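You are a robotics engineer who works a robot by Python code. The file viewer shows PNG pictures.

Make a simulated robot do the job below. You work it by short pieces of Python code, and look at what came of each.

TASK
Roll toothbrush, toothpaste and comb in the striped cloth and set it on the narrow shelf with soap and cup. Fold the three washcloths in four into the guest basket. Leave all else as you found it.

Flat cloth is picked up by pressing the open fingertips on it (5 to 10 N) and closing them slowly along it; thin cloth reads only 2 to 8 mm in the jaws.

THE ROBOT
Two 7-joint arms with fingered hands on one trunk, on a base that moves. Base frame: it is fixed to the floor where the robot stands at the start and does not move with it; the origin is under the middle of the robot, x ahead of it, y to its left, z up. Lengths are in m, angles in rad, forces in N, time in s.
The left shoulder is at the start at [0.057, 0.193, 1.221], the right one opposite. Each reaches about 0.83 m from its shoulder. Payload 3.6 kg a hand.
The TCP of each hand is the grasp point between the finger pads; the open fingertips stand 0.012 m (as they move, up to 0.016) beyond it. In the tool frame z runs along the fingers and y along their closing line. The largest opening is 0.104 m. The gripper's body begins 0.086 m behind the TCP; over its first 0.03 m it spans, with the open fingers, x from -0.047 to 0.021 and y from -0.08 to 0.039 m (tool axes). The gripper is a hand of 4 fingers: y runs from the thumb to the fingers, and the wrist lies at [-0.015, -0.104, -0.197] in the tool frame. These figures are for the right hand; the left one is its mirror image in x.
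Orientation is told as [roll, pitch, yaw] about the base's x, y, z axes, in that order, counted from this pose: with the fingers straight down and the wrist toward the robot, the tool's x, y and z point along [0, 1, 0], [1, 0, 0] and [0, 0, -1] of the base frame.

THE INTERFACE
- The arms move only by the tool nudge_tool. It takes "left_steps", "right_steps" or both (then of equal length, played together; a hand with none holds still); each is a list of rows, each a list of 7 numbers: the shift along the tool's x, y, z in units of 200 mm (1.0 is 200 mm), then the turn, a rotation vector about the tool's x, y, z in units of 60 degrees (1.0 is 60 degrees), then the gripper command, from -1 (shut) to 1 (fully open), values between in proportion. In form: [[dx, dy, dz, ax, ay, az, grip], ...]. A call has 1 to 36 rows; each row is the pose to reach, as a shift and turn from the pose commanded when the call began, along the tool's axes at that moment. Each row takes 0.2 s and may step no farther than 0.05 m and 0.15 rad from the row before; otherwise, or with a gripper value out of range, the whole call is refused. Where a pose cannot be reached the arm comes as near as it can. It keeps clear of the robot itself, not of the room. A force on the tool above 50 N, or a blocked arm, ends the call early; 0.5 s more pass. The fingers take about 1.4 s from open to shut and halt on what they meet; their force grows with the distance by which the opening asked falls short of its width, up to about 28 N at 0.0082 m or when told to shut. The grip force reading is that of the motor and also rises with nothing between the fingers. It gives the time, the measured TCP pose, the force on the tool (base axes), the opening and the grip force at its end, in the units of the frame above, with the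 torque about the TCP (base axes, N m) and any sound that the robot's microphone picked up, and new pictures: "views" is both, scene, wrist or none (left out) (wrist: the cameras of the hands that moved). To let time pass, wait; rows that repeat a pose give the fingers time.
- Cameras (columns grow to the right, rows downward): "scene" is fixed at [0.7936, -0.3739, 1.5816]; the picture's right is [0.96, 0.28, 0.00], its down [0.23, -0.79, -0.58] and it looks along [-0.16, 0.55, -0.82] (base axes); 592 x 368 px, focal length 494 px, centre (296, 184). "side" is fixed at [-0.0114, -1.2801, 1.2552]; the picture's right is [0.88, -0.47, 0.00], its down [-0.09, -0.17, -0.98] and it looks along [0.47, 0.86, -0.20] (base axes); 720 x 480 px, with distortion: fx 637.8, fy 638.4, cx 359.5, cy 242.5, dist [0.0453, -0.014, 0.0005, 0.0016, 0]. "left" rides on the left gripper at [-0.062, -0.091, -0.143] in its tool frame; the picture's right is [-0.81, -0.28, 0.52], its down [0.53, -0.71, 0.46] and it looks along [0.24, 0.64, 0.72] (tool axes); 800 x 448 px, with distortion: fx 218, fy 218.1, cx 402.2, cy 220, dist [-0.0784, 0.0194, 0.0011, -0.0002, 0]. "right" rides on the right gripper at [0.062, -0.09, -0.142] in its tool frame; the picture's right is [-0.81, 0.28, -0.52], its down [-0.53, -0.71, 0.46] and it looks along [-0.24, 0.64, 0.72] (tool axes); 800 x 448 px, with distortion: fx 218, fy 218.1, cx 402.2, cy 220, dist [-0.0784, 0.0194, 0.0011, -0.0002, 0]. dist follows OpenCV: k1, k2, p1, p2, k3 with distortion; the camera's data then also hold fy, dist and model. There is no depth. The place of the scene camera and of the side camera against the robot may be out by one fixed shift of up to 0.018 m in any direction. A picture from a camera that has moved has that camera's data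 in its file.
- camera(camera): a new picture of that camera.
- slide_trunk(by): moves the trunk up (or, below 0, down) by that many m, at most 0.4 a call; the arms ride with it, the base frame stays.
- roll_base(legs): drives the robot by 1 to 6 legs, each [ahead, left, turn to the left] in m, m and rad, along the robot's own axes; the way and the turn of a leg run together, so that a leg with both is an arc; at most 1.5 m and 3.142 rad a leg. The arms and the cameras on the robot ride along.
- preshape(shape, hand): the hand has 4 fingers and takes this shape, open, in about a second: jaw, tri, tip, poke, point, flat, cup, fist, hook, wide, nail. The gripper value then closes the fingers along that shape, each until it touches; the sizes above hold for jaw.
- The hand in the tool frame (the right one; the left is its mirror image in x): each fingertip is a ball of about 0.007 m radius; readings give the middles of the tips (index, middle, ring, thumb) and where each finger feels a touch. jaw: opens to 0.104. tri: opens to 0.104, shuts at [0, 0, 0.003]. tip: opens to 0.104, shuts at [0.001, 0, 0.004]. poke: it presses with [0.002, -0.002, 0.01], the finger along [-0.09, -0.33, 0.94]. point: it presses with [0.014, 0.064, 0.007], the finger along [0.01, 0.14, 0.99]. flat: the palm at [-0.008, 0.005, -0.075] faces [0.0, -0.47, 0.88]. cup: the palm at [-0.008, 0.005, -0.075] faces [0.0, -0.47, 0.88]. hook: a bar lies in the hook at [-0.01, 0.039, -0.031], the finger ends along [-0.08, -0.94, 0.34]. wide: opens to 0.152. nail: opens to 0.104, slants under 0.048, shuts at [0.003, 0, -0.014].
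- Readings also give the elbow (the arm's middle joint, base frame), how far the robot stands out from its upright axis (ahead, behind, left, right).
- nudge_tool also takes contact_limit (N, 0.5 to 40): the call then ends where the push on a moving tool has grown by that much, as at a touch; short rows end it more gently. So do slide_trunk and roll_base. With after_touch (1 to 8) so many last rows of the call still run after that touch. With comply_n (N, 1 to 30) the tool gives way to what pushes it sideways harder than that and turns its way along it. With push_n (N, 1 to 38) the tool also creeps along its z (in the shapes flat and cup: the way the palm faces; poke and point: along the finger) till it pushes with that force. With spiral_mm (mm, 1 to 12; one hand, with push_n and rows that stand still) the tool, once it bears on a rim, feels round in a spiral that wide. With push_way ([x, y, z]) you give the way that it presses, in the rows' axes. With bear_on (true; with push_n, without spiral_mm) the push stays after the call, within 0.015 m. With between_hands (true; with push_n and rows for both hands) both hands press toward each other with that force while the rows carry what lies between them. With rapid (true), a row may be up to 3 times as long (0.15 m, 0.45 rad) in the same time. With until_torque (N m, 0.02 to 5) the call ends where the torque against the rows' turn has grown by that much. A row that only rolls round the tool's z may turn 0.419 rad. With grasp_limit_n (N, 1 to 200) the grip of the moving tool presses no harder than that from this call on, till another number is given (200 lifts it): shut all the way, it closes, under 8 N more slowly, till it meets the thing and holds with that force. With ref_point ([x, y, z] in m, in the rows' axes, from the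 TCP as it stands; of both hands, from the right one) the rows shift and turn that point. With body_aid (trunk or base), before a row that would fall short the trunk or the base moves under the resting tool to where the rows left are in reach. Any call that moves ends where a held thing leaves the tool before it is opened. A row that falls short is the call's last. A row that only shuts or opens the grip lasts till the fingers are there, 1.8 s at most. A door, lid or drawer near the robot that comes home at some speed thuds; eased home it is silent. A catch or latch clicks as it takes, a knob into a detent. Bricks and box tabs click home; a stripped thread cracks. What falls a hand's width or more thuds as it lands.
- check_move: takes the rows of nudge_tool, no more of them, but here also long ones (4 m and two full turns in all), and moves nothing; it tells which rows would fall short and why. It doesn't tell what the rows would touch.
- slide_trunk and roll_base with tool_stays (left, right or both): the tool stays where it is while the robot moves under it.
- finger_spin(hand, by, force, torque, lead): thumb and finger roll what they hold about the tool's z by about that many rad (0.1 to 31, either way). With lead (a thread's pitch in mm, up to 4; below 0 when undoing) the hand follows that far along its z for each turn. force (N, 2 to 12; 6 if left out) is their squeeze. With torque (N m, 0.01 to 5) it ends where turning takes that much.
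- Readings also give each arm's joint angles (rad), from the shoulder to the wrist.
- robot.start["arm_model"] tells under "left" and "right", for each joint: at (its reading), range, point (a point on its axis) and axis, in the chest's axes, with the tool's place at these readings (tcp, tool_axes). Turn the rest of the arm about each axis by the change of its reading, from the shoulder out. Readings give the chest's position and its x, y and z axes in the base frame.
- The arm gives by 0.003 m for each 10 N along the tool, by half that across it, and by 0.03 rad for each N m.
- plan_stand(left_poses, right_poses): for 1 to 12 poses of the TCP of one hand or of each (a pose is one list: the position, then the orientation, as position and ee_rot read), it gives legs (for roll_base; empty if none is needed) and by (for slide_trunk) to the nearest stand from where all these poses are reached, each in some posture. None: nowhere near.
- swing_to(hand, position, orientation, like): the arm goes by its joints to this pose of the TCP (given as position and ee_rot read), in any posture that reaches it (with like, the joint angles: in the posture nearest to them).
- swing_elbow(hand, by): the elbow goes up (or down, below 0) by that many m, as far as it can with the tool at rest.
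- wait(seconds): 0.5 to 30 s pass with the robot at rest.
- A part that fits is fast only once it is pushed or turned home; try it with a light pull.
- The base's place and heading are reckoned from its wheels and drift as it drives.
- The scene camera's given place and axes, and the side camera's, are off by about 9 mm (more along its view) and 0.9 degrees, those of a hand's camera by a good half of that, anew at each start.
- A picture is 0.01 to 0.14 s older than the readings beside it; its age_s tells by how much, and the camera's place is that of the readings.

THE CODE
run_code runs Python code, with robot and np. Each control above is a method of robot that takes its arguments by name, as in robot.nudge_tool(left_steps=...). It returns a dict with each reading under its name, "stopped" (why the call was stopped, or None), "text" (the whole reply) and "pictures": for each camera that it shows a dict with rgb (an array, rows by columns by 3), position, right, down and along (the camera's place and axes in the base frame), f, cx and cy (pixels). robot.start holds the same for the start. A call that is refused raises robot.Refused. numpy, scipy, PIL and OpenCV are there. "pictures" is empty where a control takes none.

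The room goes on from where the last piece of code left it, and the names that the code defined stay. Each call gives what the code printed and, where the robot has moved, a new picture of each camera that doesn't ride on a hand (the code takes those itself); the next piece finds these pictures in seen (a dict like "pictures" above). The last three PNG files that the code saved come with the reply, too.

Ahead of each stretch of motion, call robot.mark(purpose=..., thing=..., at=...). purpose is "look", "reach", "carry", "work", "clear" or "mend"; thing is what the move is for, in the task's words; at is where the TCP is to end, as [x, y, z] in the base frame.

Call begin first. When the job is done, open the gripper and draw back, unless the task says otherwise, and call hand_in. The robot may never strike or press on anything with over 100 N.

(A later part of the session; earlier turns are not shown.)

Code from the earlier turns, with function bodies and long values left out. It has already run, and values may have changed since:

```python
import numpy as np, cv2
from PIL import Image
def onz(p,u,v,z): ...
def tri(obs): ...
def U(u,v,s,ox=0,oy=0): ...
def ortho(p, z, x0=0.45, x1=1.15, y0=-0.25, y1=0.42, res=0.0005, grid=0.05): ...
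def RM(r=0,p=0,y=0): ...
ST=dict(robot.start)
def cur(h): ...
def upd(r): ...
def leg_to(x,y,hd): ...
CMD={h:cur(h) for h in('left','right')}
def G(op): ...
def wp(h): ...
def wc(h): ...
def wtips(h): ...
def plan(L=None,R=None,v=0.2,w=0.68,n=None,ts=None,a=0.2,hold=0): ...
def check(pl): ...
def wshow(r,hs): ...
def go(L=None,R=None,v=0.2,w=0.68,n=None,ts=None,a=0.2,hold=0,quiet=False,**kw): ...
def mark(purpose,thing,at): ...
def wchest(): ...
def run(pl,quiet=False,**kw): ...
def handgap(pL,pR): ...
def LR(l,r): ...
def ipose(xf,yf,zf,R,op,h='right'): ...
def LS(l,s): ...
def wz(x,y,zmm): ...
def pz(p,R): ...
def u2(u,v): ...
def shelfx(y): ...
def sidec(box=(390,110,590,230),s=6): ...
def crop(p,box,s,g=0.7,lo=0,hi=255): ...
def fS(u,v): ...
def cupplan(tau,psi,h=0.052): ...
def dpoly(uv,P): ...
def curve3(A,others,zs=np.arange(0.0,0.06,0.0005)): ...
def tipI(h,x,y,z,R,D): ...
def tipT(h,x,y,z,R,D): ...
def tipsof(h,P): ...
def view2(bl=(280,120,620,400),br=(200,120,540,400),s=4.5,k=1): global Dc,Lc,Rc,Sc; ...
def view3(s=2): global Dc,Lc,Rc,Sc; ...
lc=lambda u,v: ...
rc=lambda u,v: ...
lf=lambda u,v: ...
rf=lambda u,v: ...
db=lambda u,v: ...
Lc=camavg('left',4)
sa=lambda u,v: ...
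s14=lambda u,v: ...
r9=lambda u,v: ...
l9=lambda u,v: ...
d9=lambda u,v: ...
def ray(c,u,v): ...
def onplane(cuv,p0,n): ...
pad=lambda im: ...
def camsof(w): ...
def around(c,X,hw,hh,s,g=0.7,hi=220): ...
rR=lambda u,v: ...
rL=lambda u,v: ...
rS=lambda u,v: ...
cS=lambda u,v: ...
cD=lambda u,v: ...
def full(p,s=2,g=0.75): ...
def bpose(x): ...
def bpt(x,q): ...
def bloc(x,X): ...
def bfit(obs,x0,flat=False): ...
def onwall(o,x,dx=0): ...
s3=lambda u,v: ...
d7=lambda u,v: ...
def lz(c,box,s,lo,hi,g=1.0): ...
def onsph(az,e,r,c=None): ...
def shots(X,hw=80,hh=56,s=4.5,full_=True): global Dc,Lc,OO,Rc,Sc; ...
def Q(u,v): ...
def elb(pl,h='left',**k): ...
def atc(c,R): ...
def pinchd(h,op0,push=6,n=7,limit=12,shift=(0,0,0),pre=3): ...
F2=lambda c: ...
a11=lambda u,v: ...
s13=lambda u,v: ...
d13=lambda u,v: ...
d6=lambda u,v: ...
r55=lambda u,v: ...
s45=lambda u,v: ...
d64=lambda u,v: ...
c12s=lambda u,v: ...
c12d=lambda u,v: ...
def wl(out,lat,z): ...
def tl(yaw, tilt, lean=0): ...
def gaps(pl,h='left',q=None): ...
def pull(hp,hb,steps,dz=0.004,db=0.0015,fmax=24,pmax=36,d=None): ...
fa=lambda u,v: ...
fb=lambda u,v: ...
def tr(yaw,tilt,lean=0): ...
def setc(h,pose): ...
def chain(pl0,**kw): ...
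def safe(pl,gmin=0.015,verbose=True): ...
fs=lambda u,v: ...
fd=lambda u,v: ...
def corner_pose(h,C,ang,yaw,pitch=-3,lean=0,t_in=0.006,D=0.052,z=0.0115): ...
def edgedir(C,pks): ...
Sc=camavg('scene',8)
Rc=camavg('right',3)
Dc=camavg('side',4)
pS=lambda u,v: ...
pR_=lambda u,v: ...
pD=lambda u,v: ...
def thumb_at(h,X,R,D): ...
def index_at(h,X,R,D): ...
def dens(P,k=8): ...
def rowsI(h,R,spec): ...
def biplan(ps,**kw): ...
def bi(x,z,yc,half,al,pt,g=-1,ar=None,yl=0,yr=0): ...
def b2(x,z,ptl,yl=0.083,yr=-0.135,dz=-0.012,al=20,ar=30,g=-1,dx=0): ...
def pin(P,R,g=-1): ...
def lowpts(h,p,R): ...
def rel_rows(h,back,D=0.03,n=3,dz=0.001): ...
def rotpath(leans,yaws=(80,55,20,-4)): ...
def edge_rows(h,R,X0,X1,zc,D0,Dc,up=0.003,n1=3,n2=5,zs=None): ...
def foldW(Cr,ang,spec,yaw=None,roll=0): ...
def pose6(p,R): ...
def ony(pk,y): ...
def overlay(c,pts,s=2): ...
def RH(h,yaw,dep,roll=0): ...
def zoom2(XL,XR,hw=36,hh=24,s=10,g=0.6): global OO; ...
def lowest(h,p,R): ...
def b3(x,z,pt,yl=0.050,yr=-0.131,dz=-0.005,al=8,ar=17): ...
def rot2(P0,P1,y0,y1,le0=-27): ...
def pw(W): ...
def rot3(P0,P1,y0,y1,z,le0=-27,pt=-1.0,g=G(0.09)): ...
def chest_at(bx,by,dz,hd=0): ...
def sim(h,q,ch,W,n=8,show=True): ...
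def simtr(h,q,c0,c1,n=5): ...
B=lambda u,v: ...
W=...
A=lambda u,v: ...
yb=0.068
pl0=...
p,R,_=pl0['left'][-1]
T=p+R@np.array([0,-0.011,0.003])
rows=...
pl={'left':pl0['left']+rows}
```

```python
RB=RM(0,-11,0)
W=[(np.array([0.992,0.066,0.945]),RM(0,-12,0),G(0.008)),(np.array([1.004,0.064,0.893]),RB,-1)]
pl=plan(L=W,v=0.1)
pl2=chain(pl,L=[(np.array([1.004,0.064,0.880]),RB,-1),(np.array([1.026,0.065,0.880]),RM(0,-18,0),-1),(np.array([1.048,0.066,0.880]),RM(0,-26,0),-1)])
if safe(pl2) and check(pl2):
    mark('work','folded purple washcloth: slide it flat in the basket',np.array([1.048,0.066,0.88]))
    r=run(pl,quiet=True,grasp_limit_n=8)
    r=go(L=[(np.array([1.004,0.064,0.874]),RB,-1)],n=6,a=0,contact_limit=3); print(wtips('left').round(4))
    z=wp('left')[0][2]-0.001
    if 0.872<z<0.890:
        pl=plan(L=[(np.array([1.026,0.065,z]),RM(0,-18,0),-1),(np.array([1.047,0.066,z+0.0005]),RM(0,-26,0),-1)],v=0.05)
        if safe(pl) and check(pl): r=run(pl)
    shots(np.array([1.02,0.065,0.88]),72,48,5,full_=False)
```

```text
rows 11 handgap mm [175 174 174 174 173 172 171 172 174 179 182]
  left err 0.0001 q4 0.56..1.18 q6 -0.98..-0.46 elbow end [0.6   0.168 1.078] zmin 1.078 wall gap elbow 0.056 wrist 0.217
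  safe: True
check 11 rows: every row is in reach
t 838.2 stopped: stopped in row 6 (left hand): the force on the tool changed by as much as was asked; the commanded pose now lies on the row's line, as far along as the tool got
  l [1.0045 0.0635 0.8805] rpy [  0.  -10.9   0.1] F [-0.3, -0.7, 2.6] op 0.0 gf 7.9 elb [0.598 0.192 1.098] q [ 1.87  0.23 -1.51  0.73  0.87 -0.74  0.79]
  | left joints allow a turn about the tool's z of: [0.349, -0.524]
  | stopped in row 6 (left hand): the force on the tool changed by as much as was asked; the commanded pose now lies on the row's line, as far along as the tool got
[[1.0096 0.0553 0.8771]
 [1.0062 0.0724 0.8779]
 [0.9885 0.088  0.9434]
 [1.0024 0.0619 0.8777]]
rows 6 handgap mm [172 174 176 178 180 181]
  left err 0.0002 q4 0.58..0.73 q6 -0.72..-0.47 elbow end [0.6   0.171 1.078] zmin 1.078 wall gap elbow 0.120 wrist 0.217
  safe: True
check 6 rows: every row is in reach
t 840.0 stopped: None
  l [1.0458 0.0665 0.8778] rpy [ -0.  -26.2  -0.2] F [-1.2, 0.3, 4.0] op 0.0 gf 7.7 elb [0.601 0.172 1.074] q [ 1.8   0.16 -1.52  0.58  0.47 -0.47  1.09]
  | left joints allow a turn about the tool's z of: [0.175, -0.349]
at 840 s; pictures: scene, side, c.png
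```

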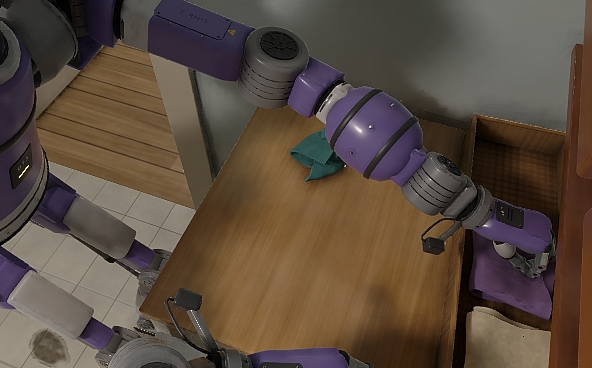

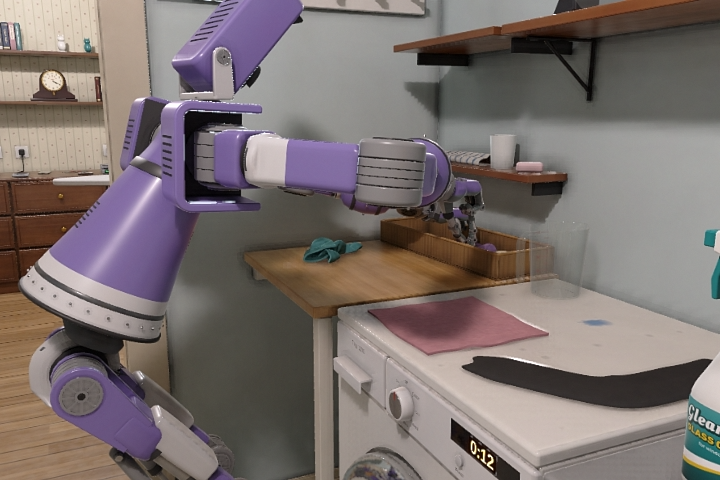

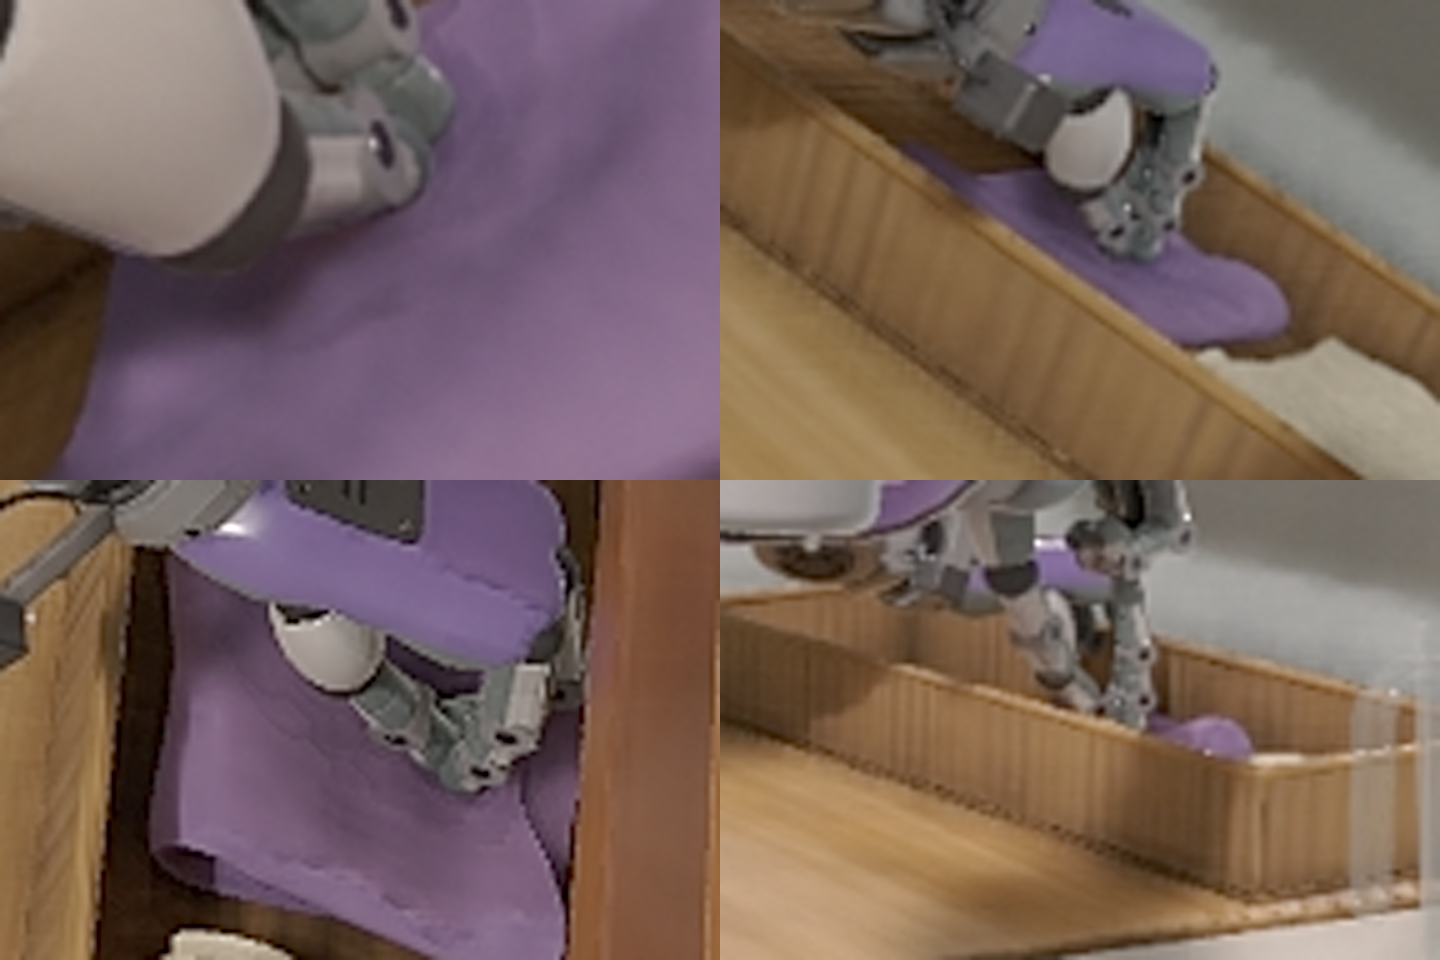

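```python
p,R=wc('left')
W=[(p+[-0.006,0,0.028],RM(0,-26,0),-1),(np.array([0.99,0.072,0.955]),RM(3,-24,5),G(0.02)),(np.array([0.925,0.085,0.985]),RM(6,-18,14),G(0.04))]
pl=plan(L=W,v=0.15)
if safe(pl) and check(pl):
    mark('clear','folded purple washcloth',W[-1][0])
    r=run(pl)
    shots(np.array([1.01,0.065,0.88]),72,48,5)
    Image.fromarray(np.hstack([ortho(c,0.874,0.92,1.12,-0.05,0.19,0.0004) for c in (Lc,Sc)])).save('b.png')
```

```text
rows 9 handgap mm [180 177 173 165 159 154 151 150 150]
  left err 0.0001 q4 0.60..1.46 q6 -1.40..-0.49 elbow end [0.588 0.265 1.133] zmin 1.080 wall gap elbow 0.047 wrist 0.217
  safe: True
check 9 rows: every row is in reach
t 842.2 stopped: None
  l [0.9251 0.087  0.9831] rpy [  5.8 -18.1  13.8] F [0.1, -0.5, 0.3] op 0.0382 gf 0.1 elb [0.59  0.267 1.133] q [ 1.99  0.48 -1.5   1.47  0.54 -1.39  1.3 ]
  | left joints allow a turn about the tool's z of: [1.92, -1.222]
at 842 s; pictures: scene, side, c.png, a.png, b.png
```

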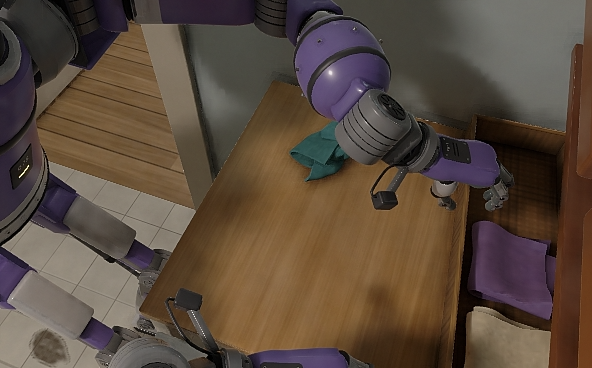

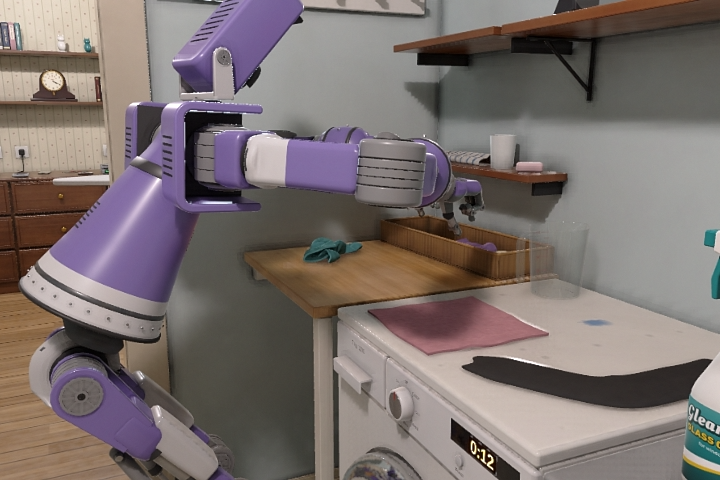

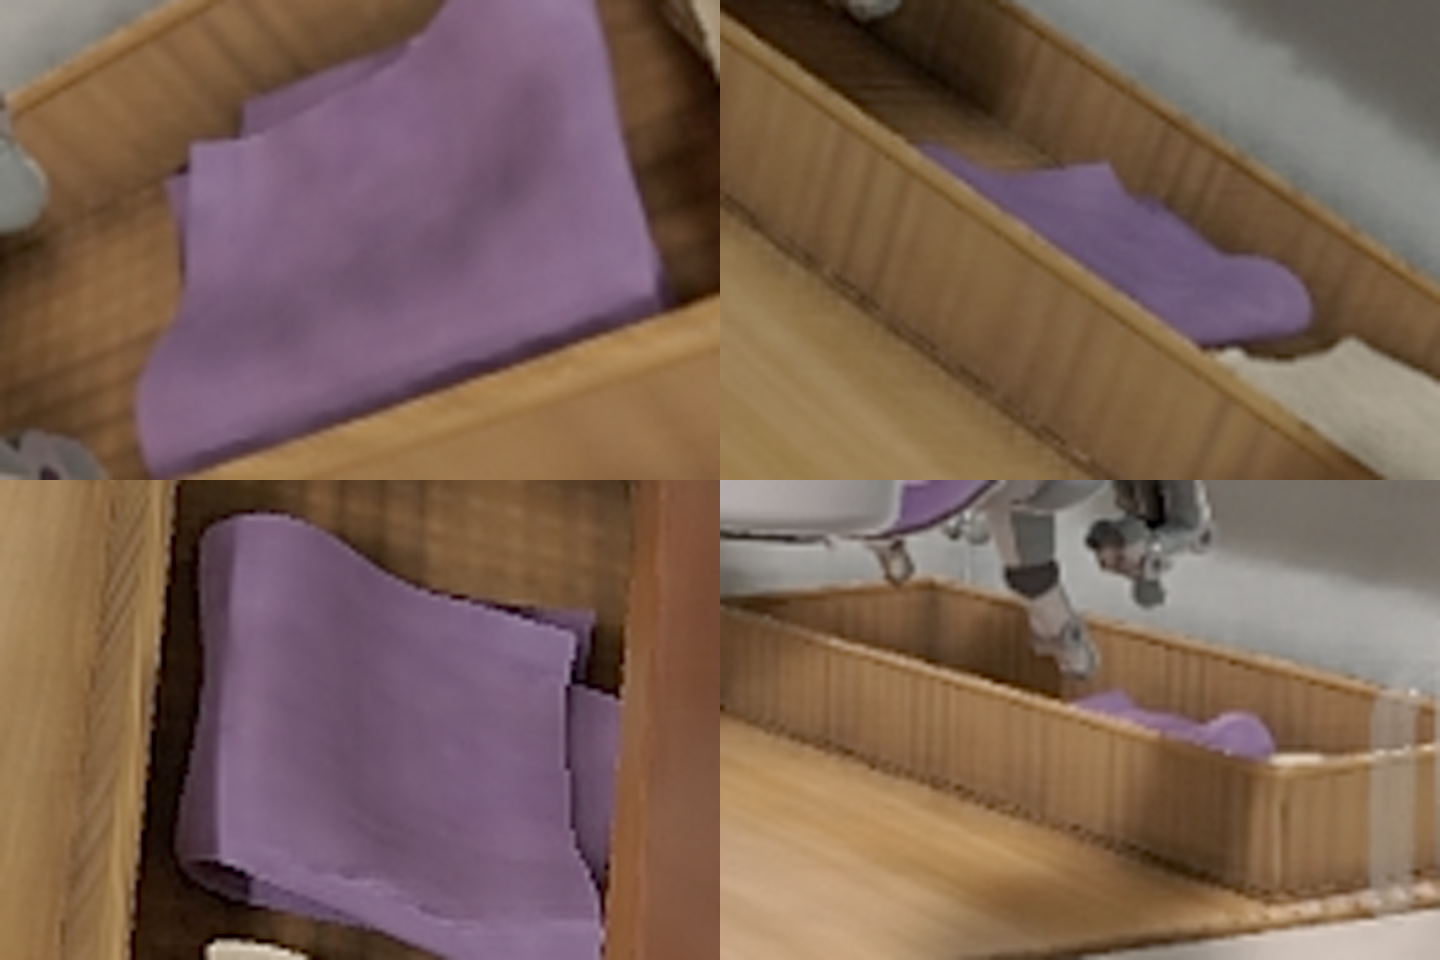

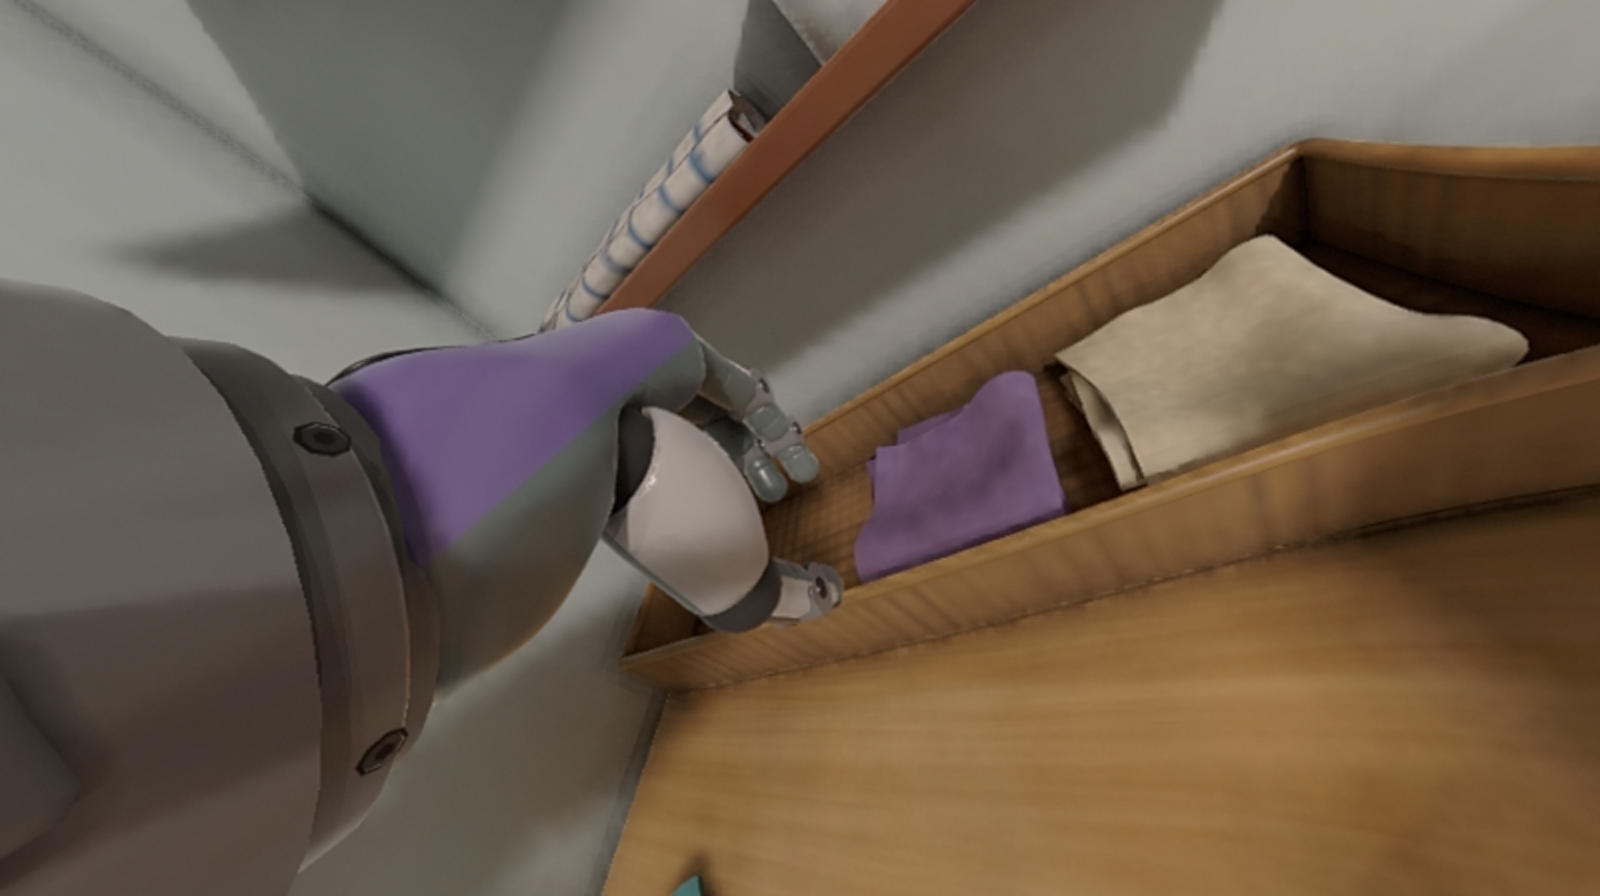

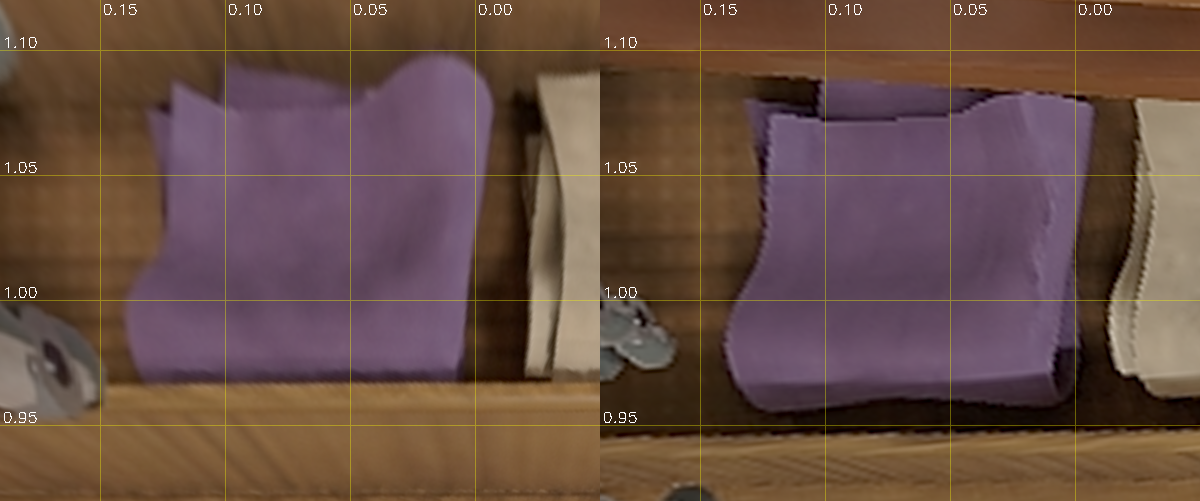

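```python
mark('reach','teal washcloth',np.array([0.69,0.17,0.89]))
r=upd(robot.roll_base(legs=[leg_to(0.105,-0.06,0)]))
r=upd(robot.slide_trunk(by=0.06,tool_stays='both')); wshow(r,['left','right'])
for h in ('left','right'): CMD[h]=cur(h)
print(ST['robot x, y, heading'],wchest()[0])
shots(np.array([0.71,0.22,0.87]),72,48,5)
```

```text
t 845.4 stopped: None
  l [0.8044 0.0694 0.9823] rpy [  5.8 -18.2  14.2] F [0.1, -0.1, 0.7] op 0.0402 gf 0.1 elb [0.454 0.237 1.173] q [ 1.81  0.43 -1.58  1.34  0.47 -1.26  1.37]
  r [ 0.6914 -0.23    1.0001] rpy [  6.1 -28.1  14. ] F [-0.2, 0.3, 0.9] op 0.0348 gf 0.2 elb [ 0.328 -0.516  1.186] q [ 1.78  1.09 -1.67  1.99  0.27 -0.6   1.4 ]
[0.1038, -0.0599, -0.002] [ 0.14408895 -0.06020297  1.2292    ]
at 845 s; pictures: scene, side, c.png, a.png, b.png
```

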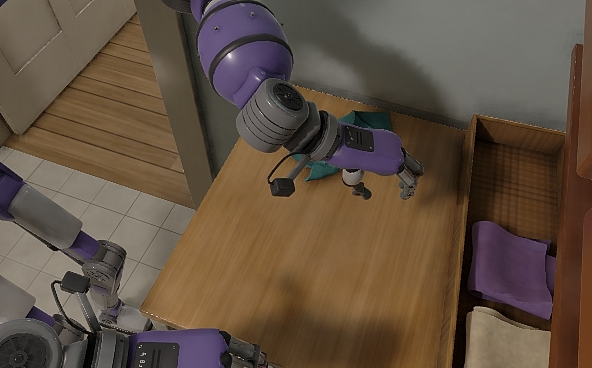

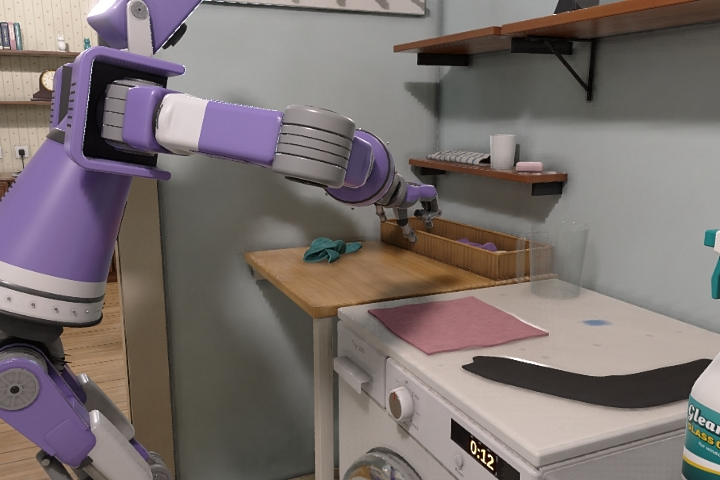

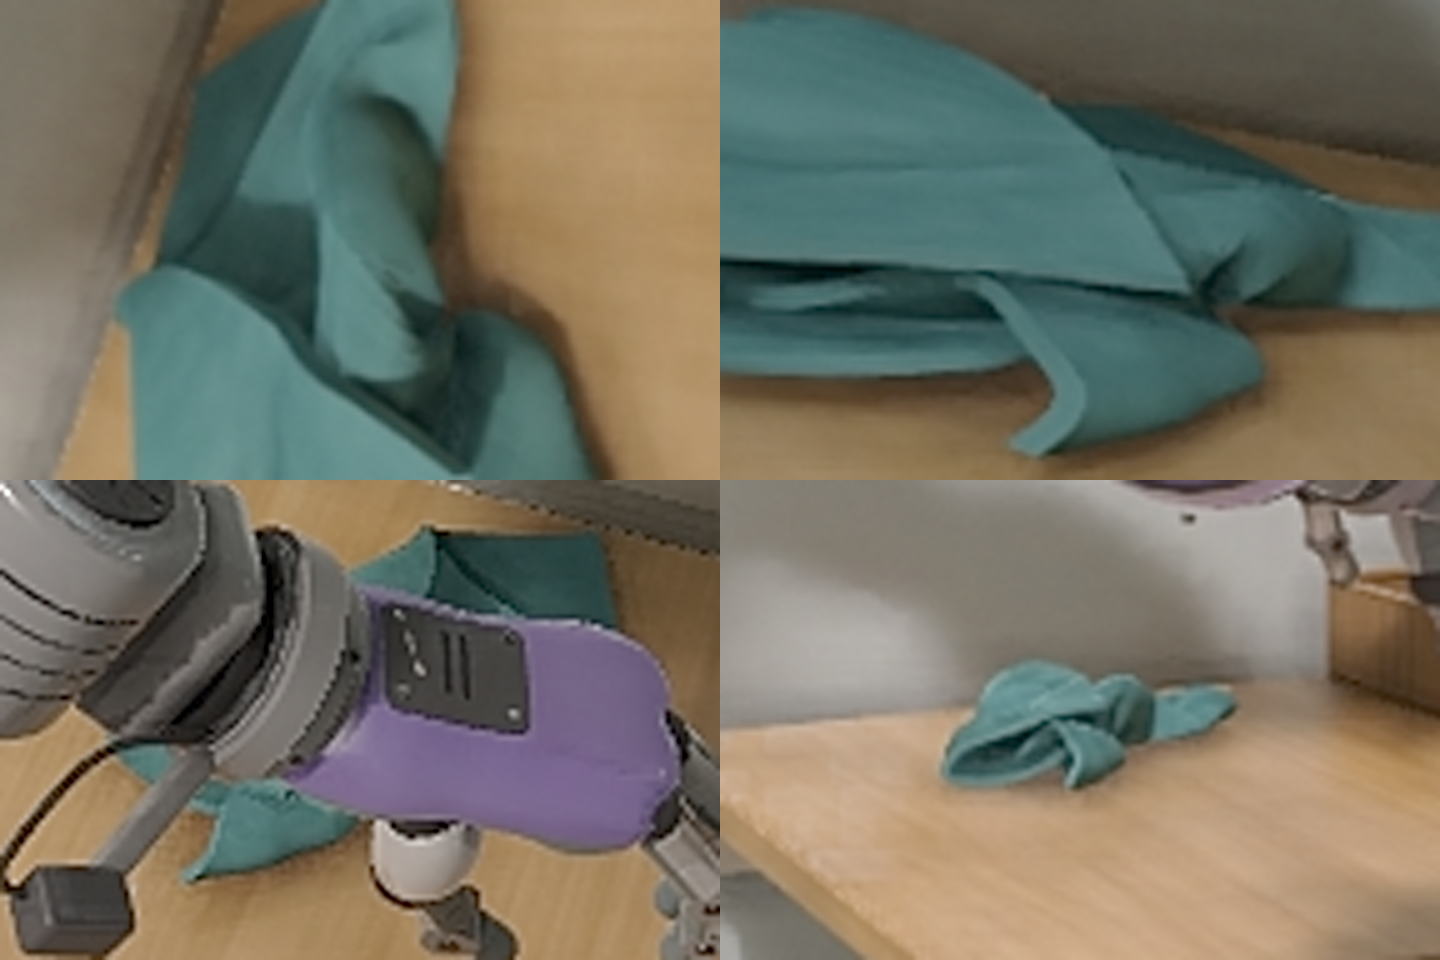

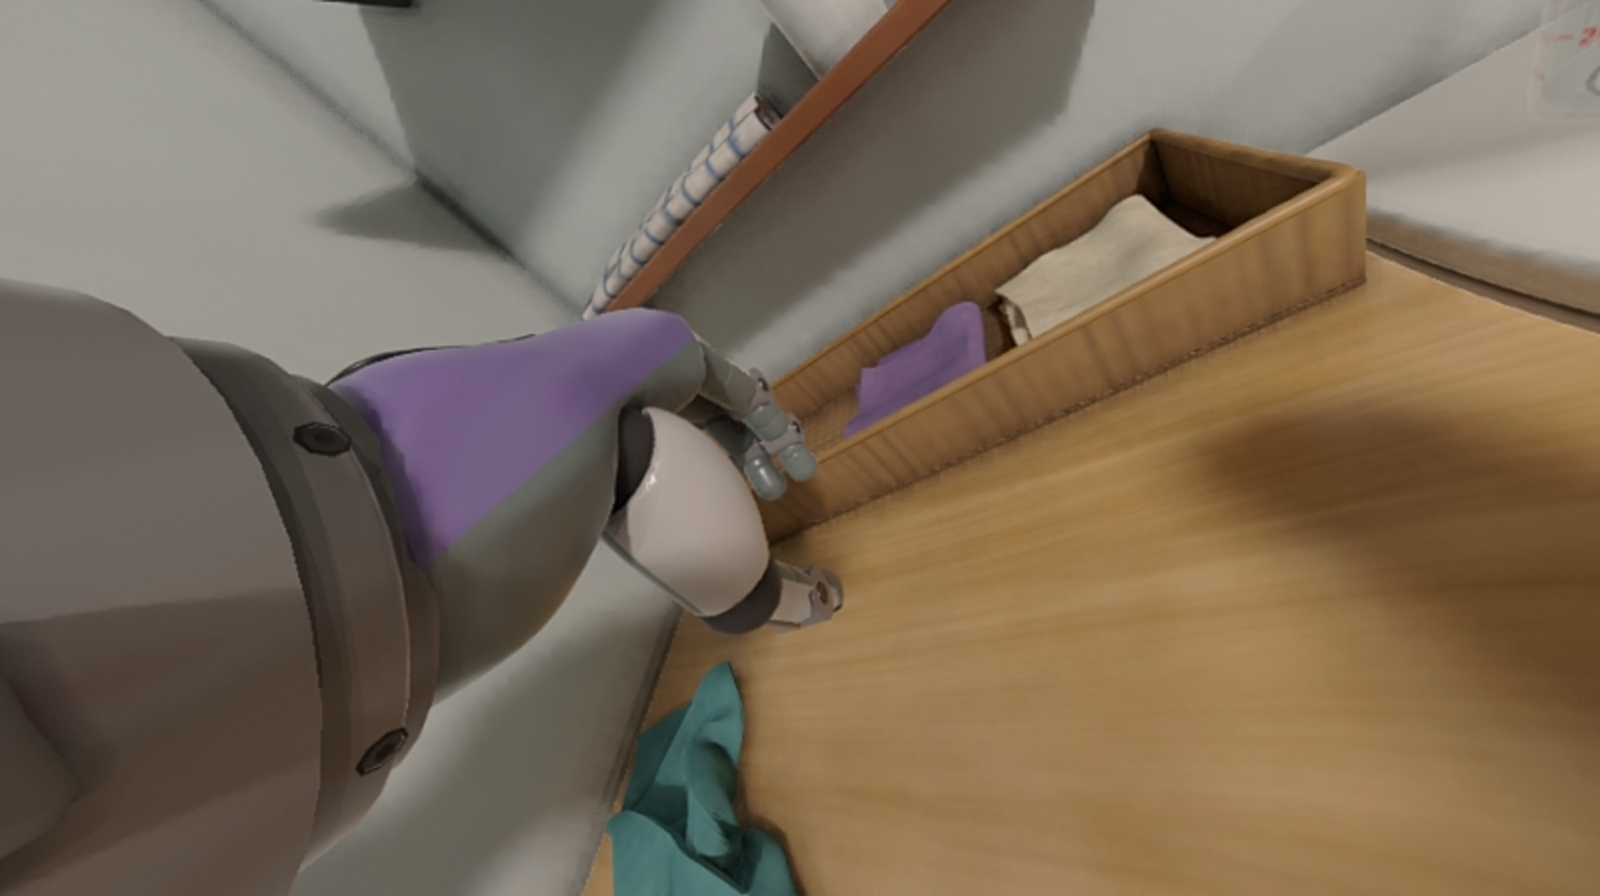

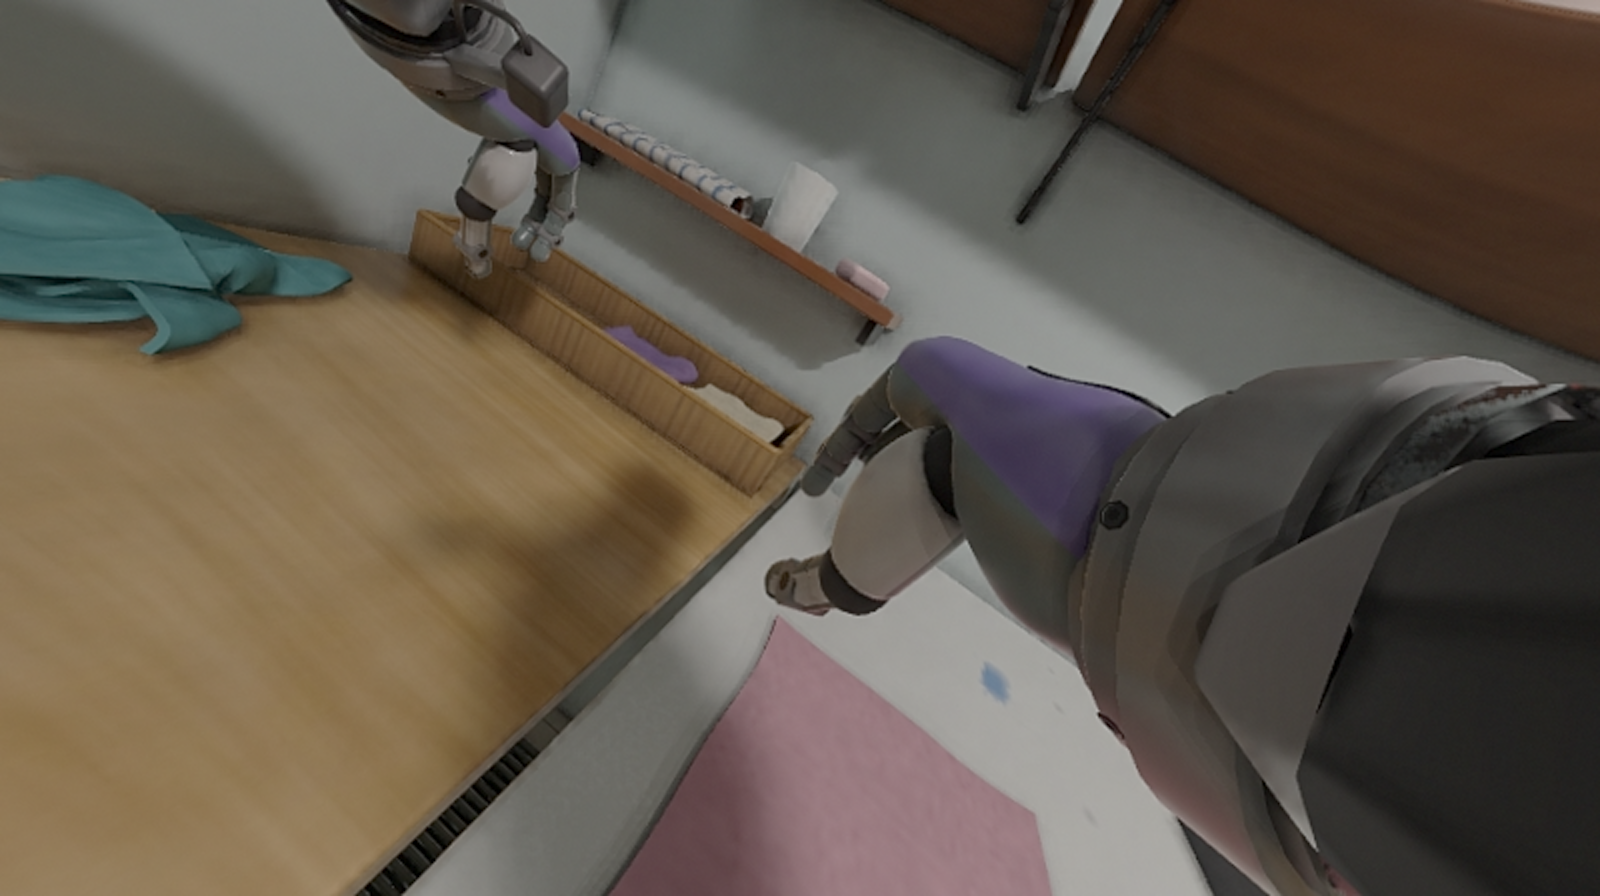

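```python
print('B',tri([Q(465,470),Q(1192,292)]))
print('A',tri([Q(1030,452),Q(188,880),Q(1072,787)]))
print('hood top',tri([Q(975,280),Q(1060,722)]),'hood knee',tri([Q(1075,400),Q(1085,765),Q(212,850)]),'hood far',tri([Q(1260,370),Q(1125,762),Q(555,345)]))
r=upd(robot.swing_elbow(hand='left',by=-0.13)); wshow(r,['left']); CMD['left']=cur('left')
RB_=RH('right',62,25,0)
pR=thumb_at('right',np.array([0.652,0.14,0.888]),RB_,0.045)
for park,Rp in [((0.74,0.21,1.05),RM(10,-25,20)),((0.72,0.21,1.06),RM(10,-20,20)),((0.76,0.22,1.03),RM(5,-25,20))]:
    pl=plan(L=[(np.array([0.78,0.15,1.03]),RM(8,-22,18),G(0.04)),(np.array(park),Rp,G(0.04))],R=[(np.array([0.66,-0.10,0.975]),RM(4,-32,25),G(0.035)),(np.array([0.635,0.06,0.93]),RH('right',52,26,0),G(0.032)),pR],v=0.2)
    safe(pl)
check(pl)
```

```text
B (array([0.69809471, 0.15930632, 0.89194761]), [1.2, 1.2])
A (array([0.66599141, 0.14075013, 0.85757974]), [2.5, 1.8, 1.2])
hood top (array([0.67656267, 0.17514974, 0.8819571 ]), [1.5, 1.5]) hood knee (array([0.67423608, 0.14686844, 0.86782414]), [2.6, 2.1, 4.0]) hood far (array([0.71713323, 0.17821454, 0.85664583]), [2.4, 3.2, 2.0])
t 847.1 stopped: None
  l [0.8043 0.0697 0.9834] rpy [  5.8 -17.9  14.2] F [-0.8, -0.3, 0.3] op 0.0402 gf 0.1 elb [0.421 0.177 1.05 ] q [ 1.31  0.2  -0.69  1.34 -0.08 -1.37  0.8 ]
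rows 14 handgap mm [146 135 116  98  83  72  69  73  72  73  76  66  59  57]
  left err 0.0001 q4 1.34..1.80 q6 -1.56..-1.38 elbow end [0.374 0.279 1.044] zmin 1.044 wall gap elbow 0.047 wrist 0.186
  right err 0.0001 q4 1.25..2.05 q6 -0.74..-0.08 elbow end [ 0.444 -0.273  1.084] zmin 1.084 
  safe: True
rows 14 handgap mm [146 135 118  99  84  74  72  77  78  81  77  65  61  61]
  left err 0.0002 q4 1.35..1.84 q6 -1.68..-1.38 elbow end [0.378 0.282 1.051] zmin 1.050 wall gap elbow 0.044 wrist 0.183
  right err 0.0001 q4 1.25..2.05 q6 -0.74..-0.08 elbow end [ 0.444 -0.273  1.084] zmin 1.084 
  safe: True
rows 14 handgap mm [146 133 114  96  82  73  70  73  69  68  68  68  62  59]
  left err 0.0002 q4 1.35..1.72 q6 -1.49..-1.38 elbow end [0.366 0.284 1.039] zmin 1.039 wall gap elbow 0.042 wrist 0.159
  right err 0.0001 q4 1.25..2.05 q6 -0.74..-0.08 elbow end [ 0.444 -0.273  1.084] zmin 1.084 
  safe: True
check 14 rows: every row is in reach
at 847 s; pictures: scene, side
```

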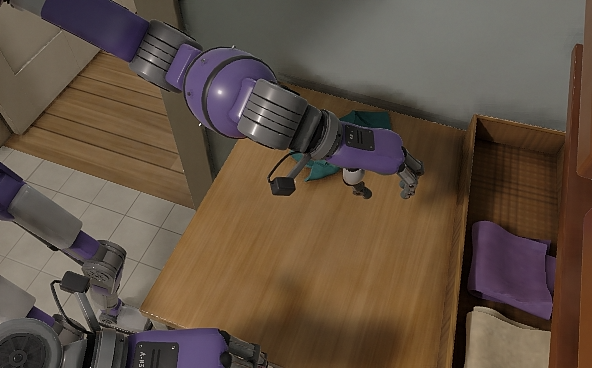

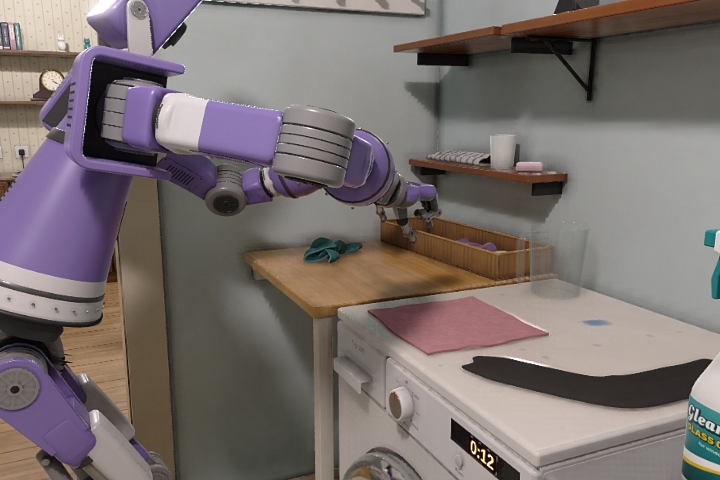

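```python
pR=thumb_at('right',np.array([0.645,0.125,0.888]),RB_,0.045)
pl=plan(L=[(np.array([0.78,0.15,1.03]),RM(8,-22,18),G(0.04)),(np.array((0.73,0.21,1.05)),RM(10,-23,20),G(0.04))],R=[(np.array([0.66,-0.10,0.975]),RM(4,-32,25),G(0.035)),(np.array([0.63,0.05,0.93]),RH('right',52,26,0),G(0.032)),pR],v=0.2)
if safe(pl) and check(pl):
    mark('reach','teal washcloth, top corner',pR[0])
    r=run(pl); print(wtips('right').round(4))
    shots(np.array([0.68,0.18,0.88]),72,48,5)
```

```text
rows 14 handgap mm [146 135 118 100  86  76  73  78  79  79  81  73  65  63]
  left err 0.0001 q4 1.34..1.82 q6 -1.61..-1.38 elbow end [0.373 0.281 1.045] zmin 1.045 wall gap elbow 0.045 wrist 0.185
  right err 0.0001 q4 1.33..2.05 q6 -0.74..-0.10 elbow end [ 0.442 -0.291  1.084] zmin 1.084 
  safe: True
check 14 rows: every row is in reach
t 850.4 stopped: None
  l [0.7314 0.2105 1.0485] rpy [  9.9 -23.   20.2] F [-0.1, 0.1, 0.5] op 0.0402 gf 0.0 elb [0.374 0.281 1.042] q [ 1.17  0.53 -0.53  1.83 -0.03 -1.6   0.71]
  r [0.6513 0.1401 0.9045] rpy [  0.2 -37.2  61.8] F [0.4, 0.3, -0.5] op 0.0304 gf 0.0 elb [ 0.442 -0.289  1.08 ] q [ 1.51  0.22 -1.63  1.33 -0.2  -0.1   1.39]
  | left joints allow a turn about the tool's z of: [2.967, -2.443]
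  | right joints allow a turn about the tool's z of: [1.571, -1.396]
[[0.6599 0.1586 0.9153]
 [0.6437 0.1072 0.9398]
 [0.6556 0.0937 0.944 ]
 [0.6434 0.1249 0.8873]]
at 850 s; pictures: scene, side, c.png, a.png, b.png
```

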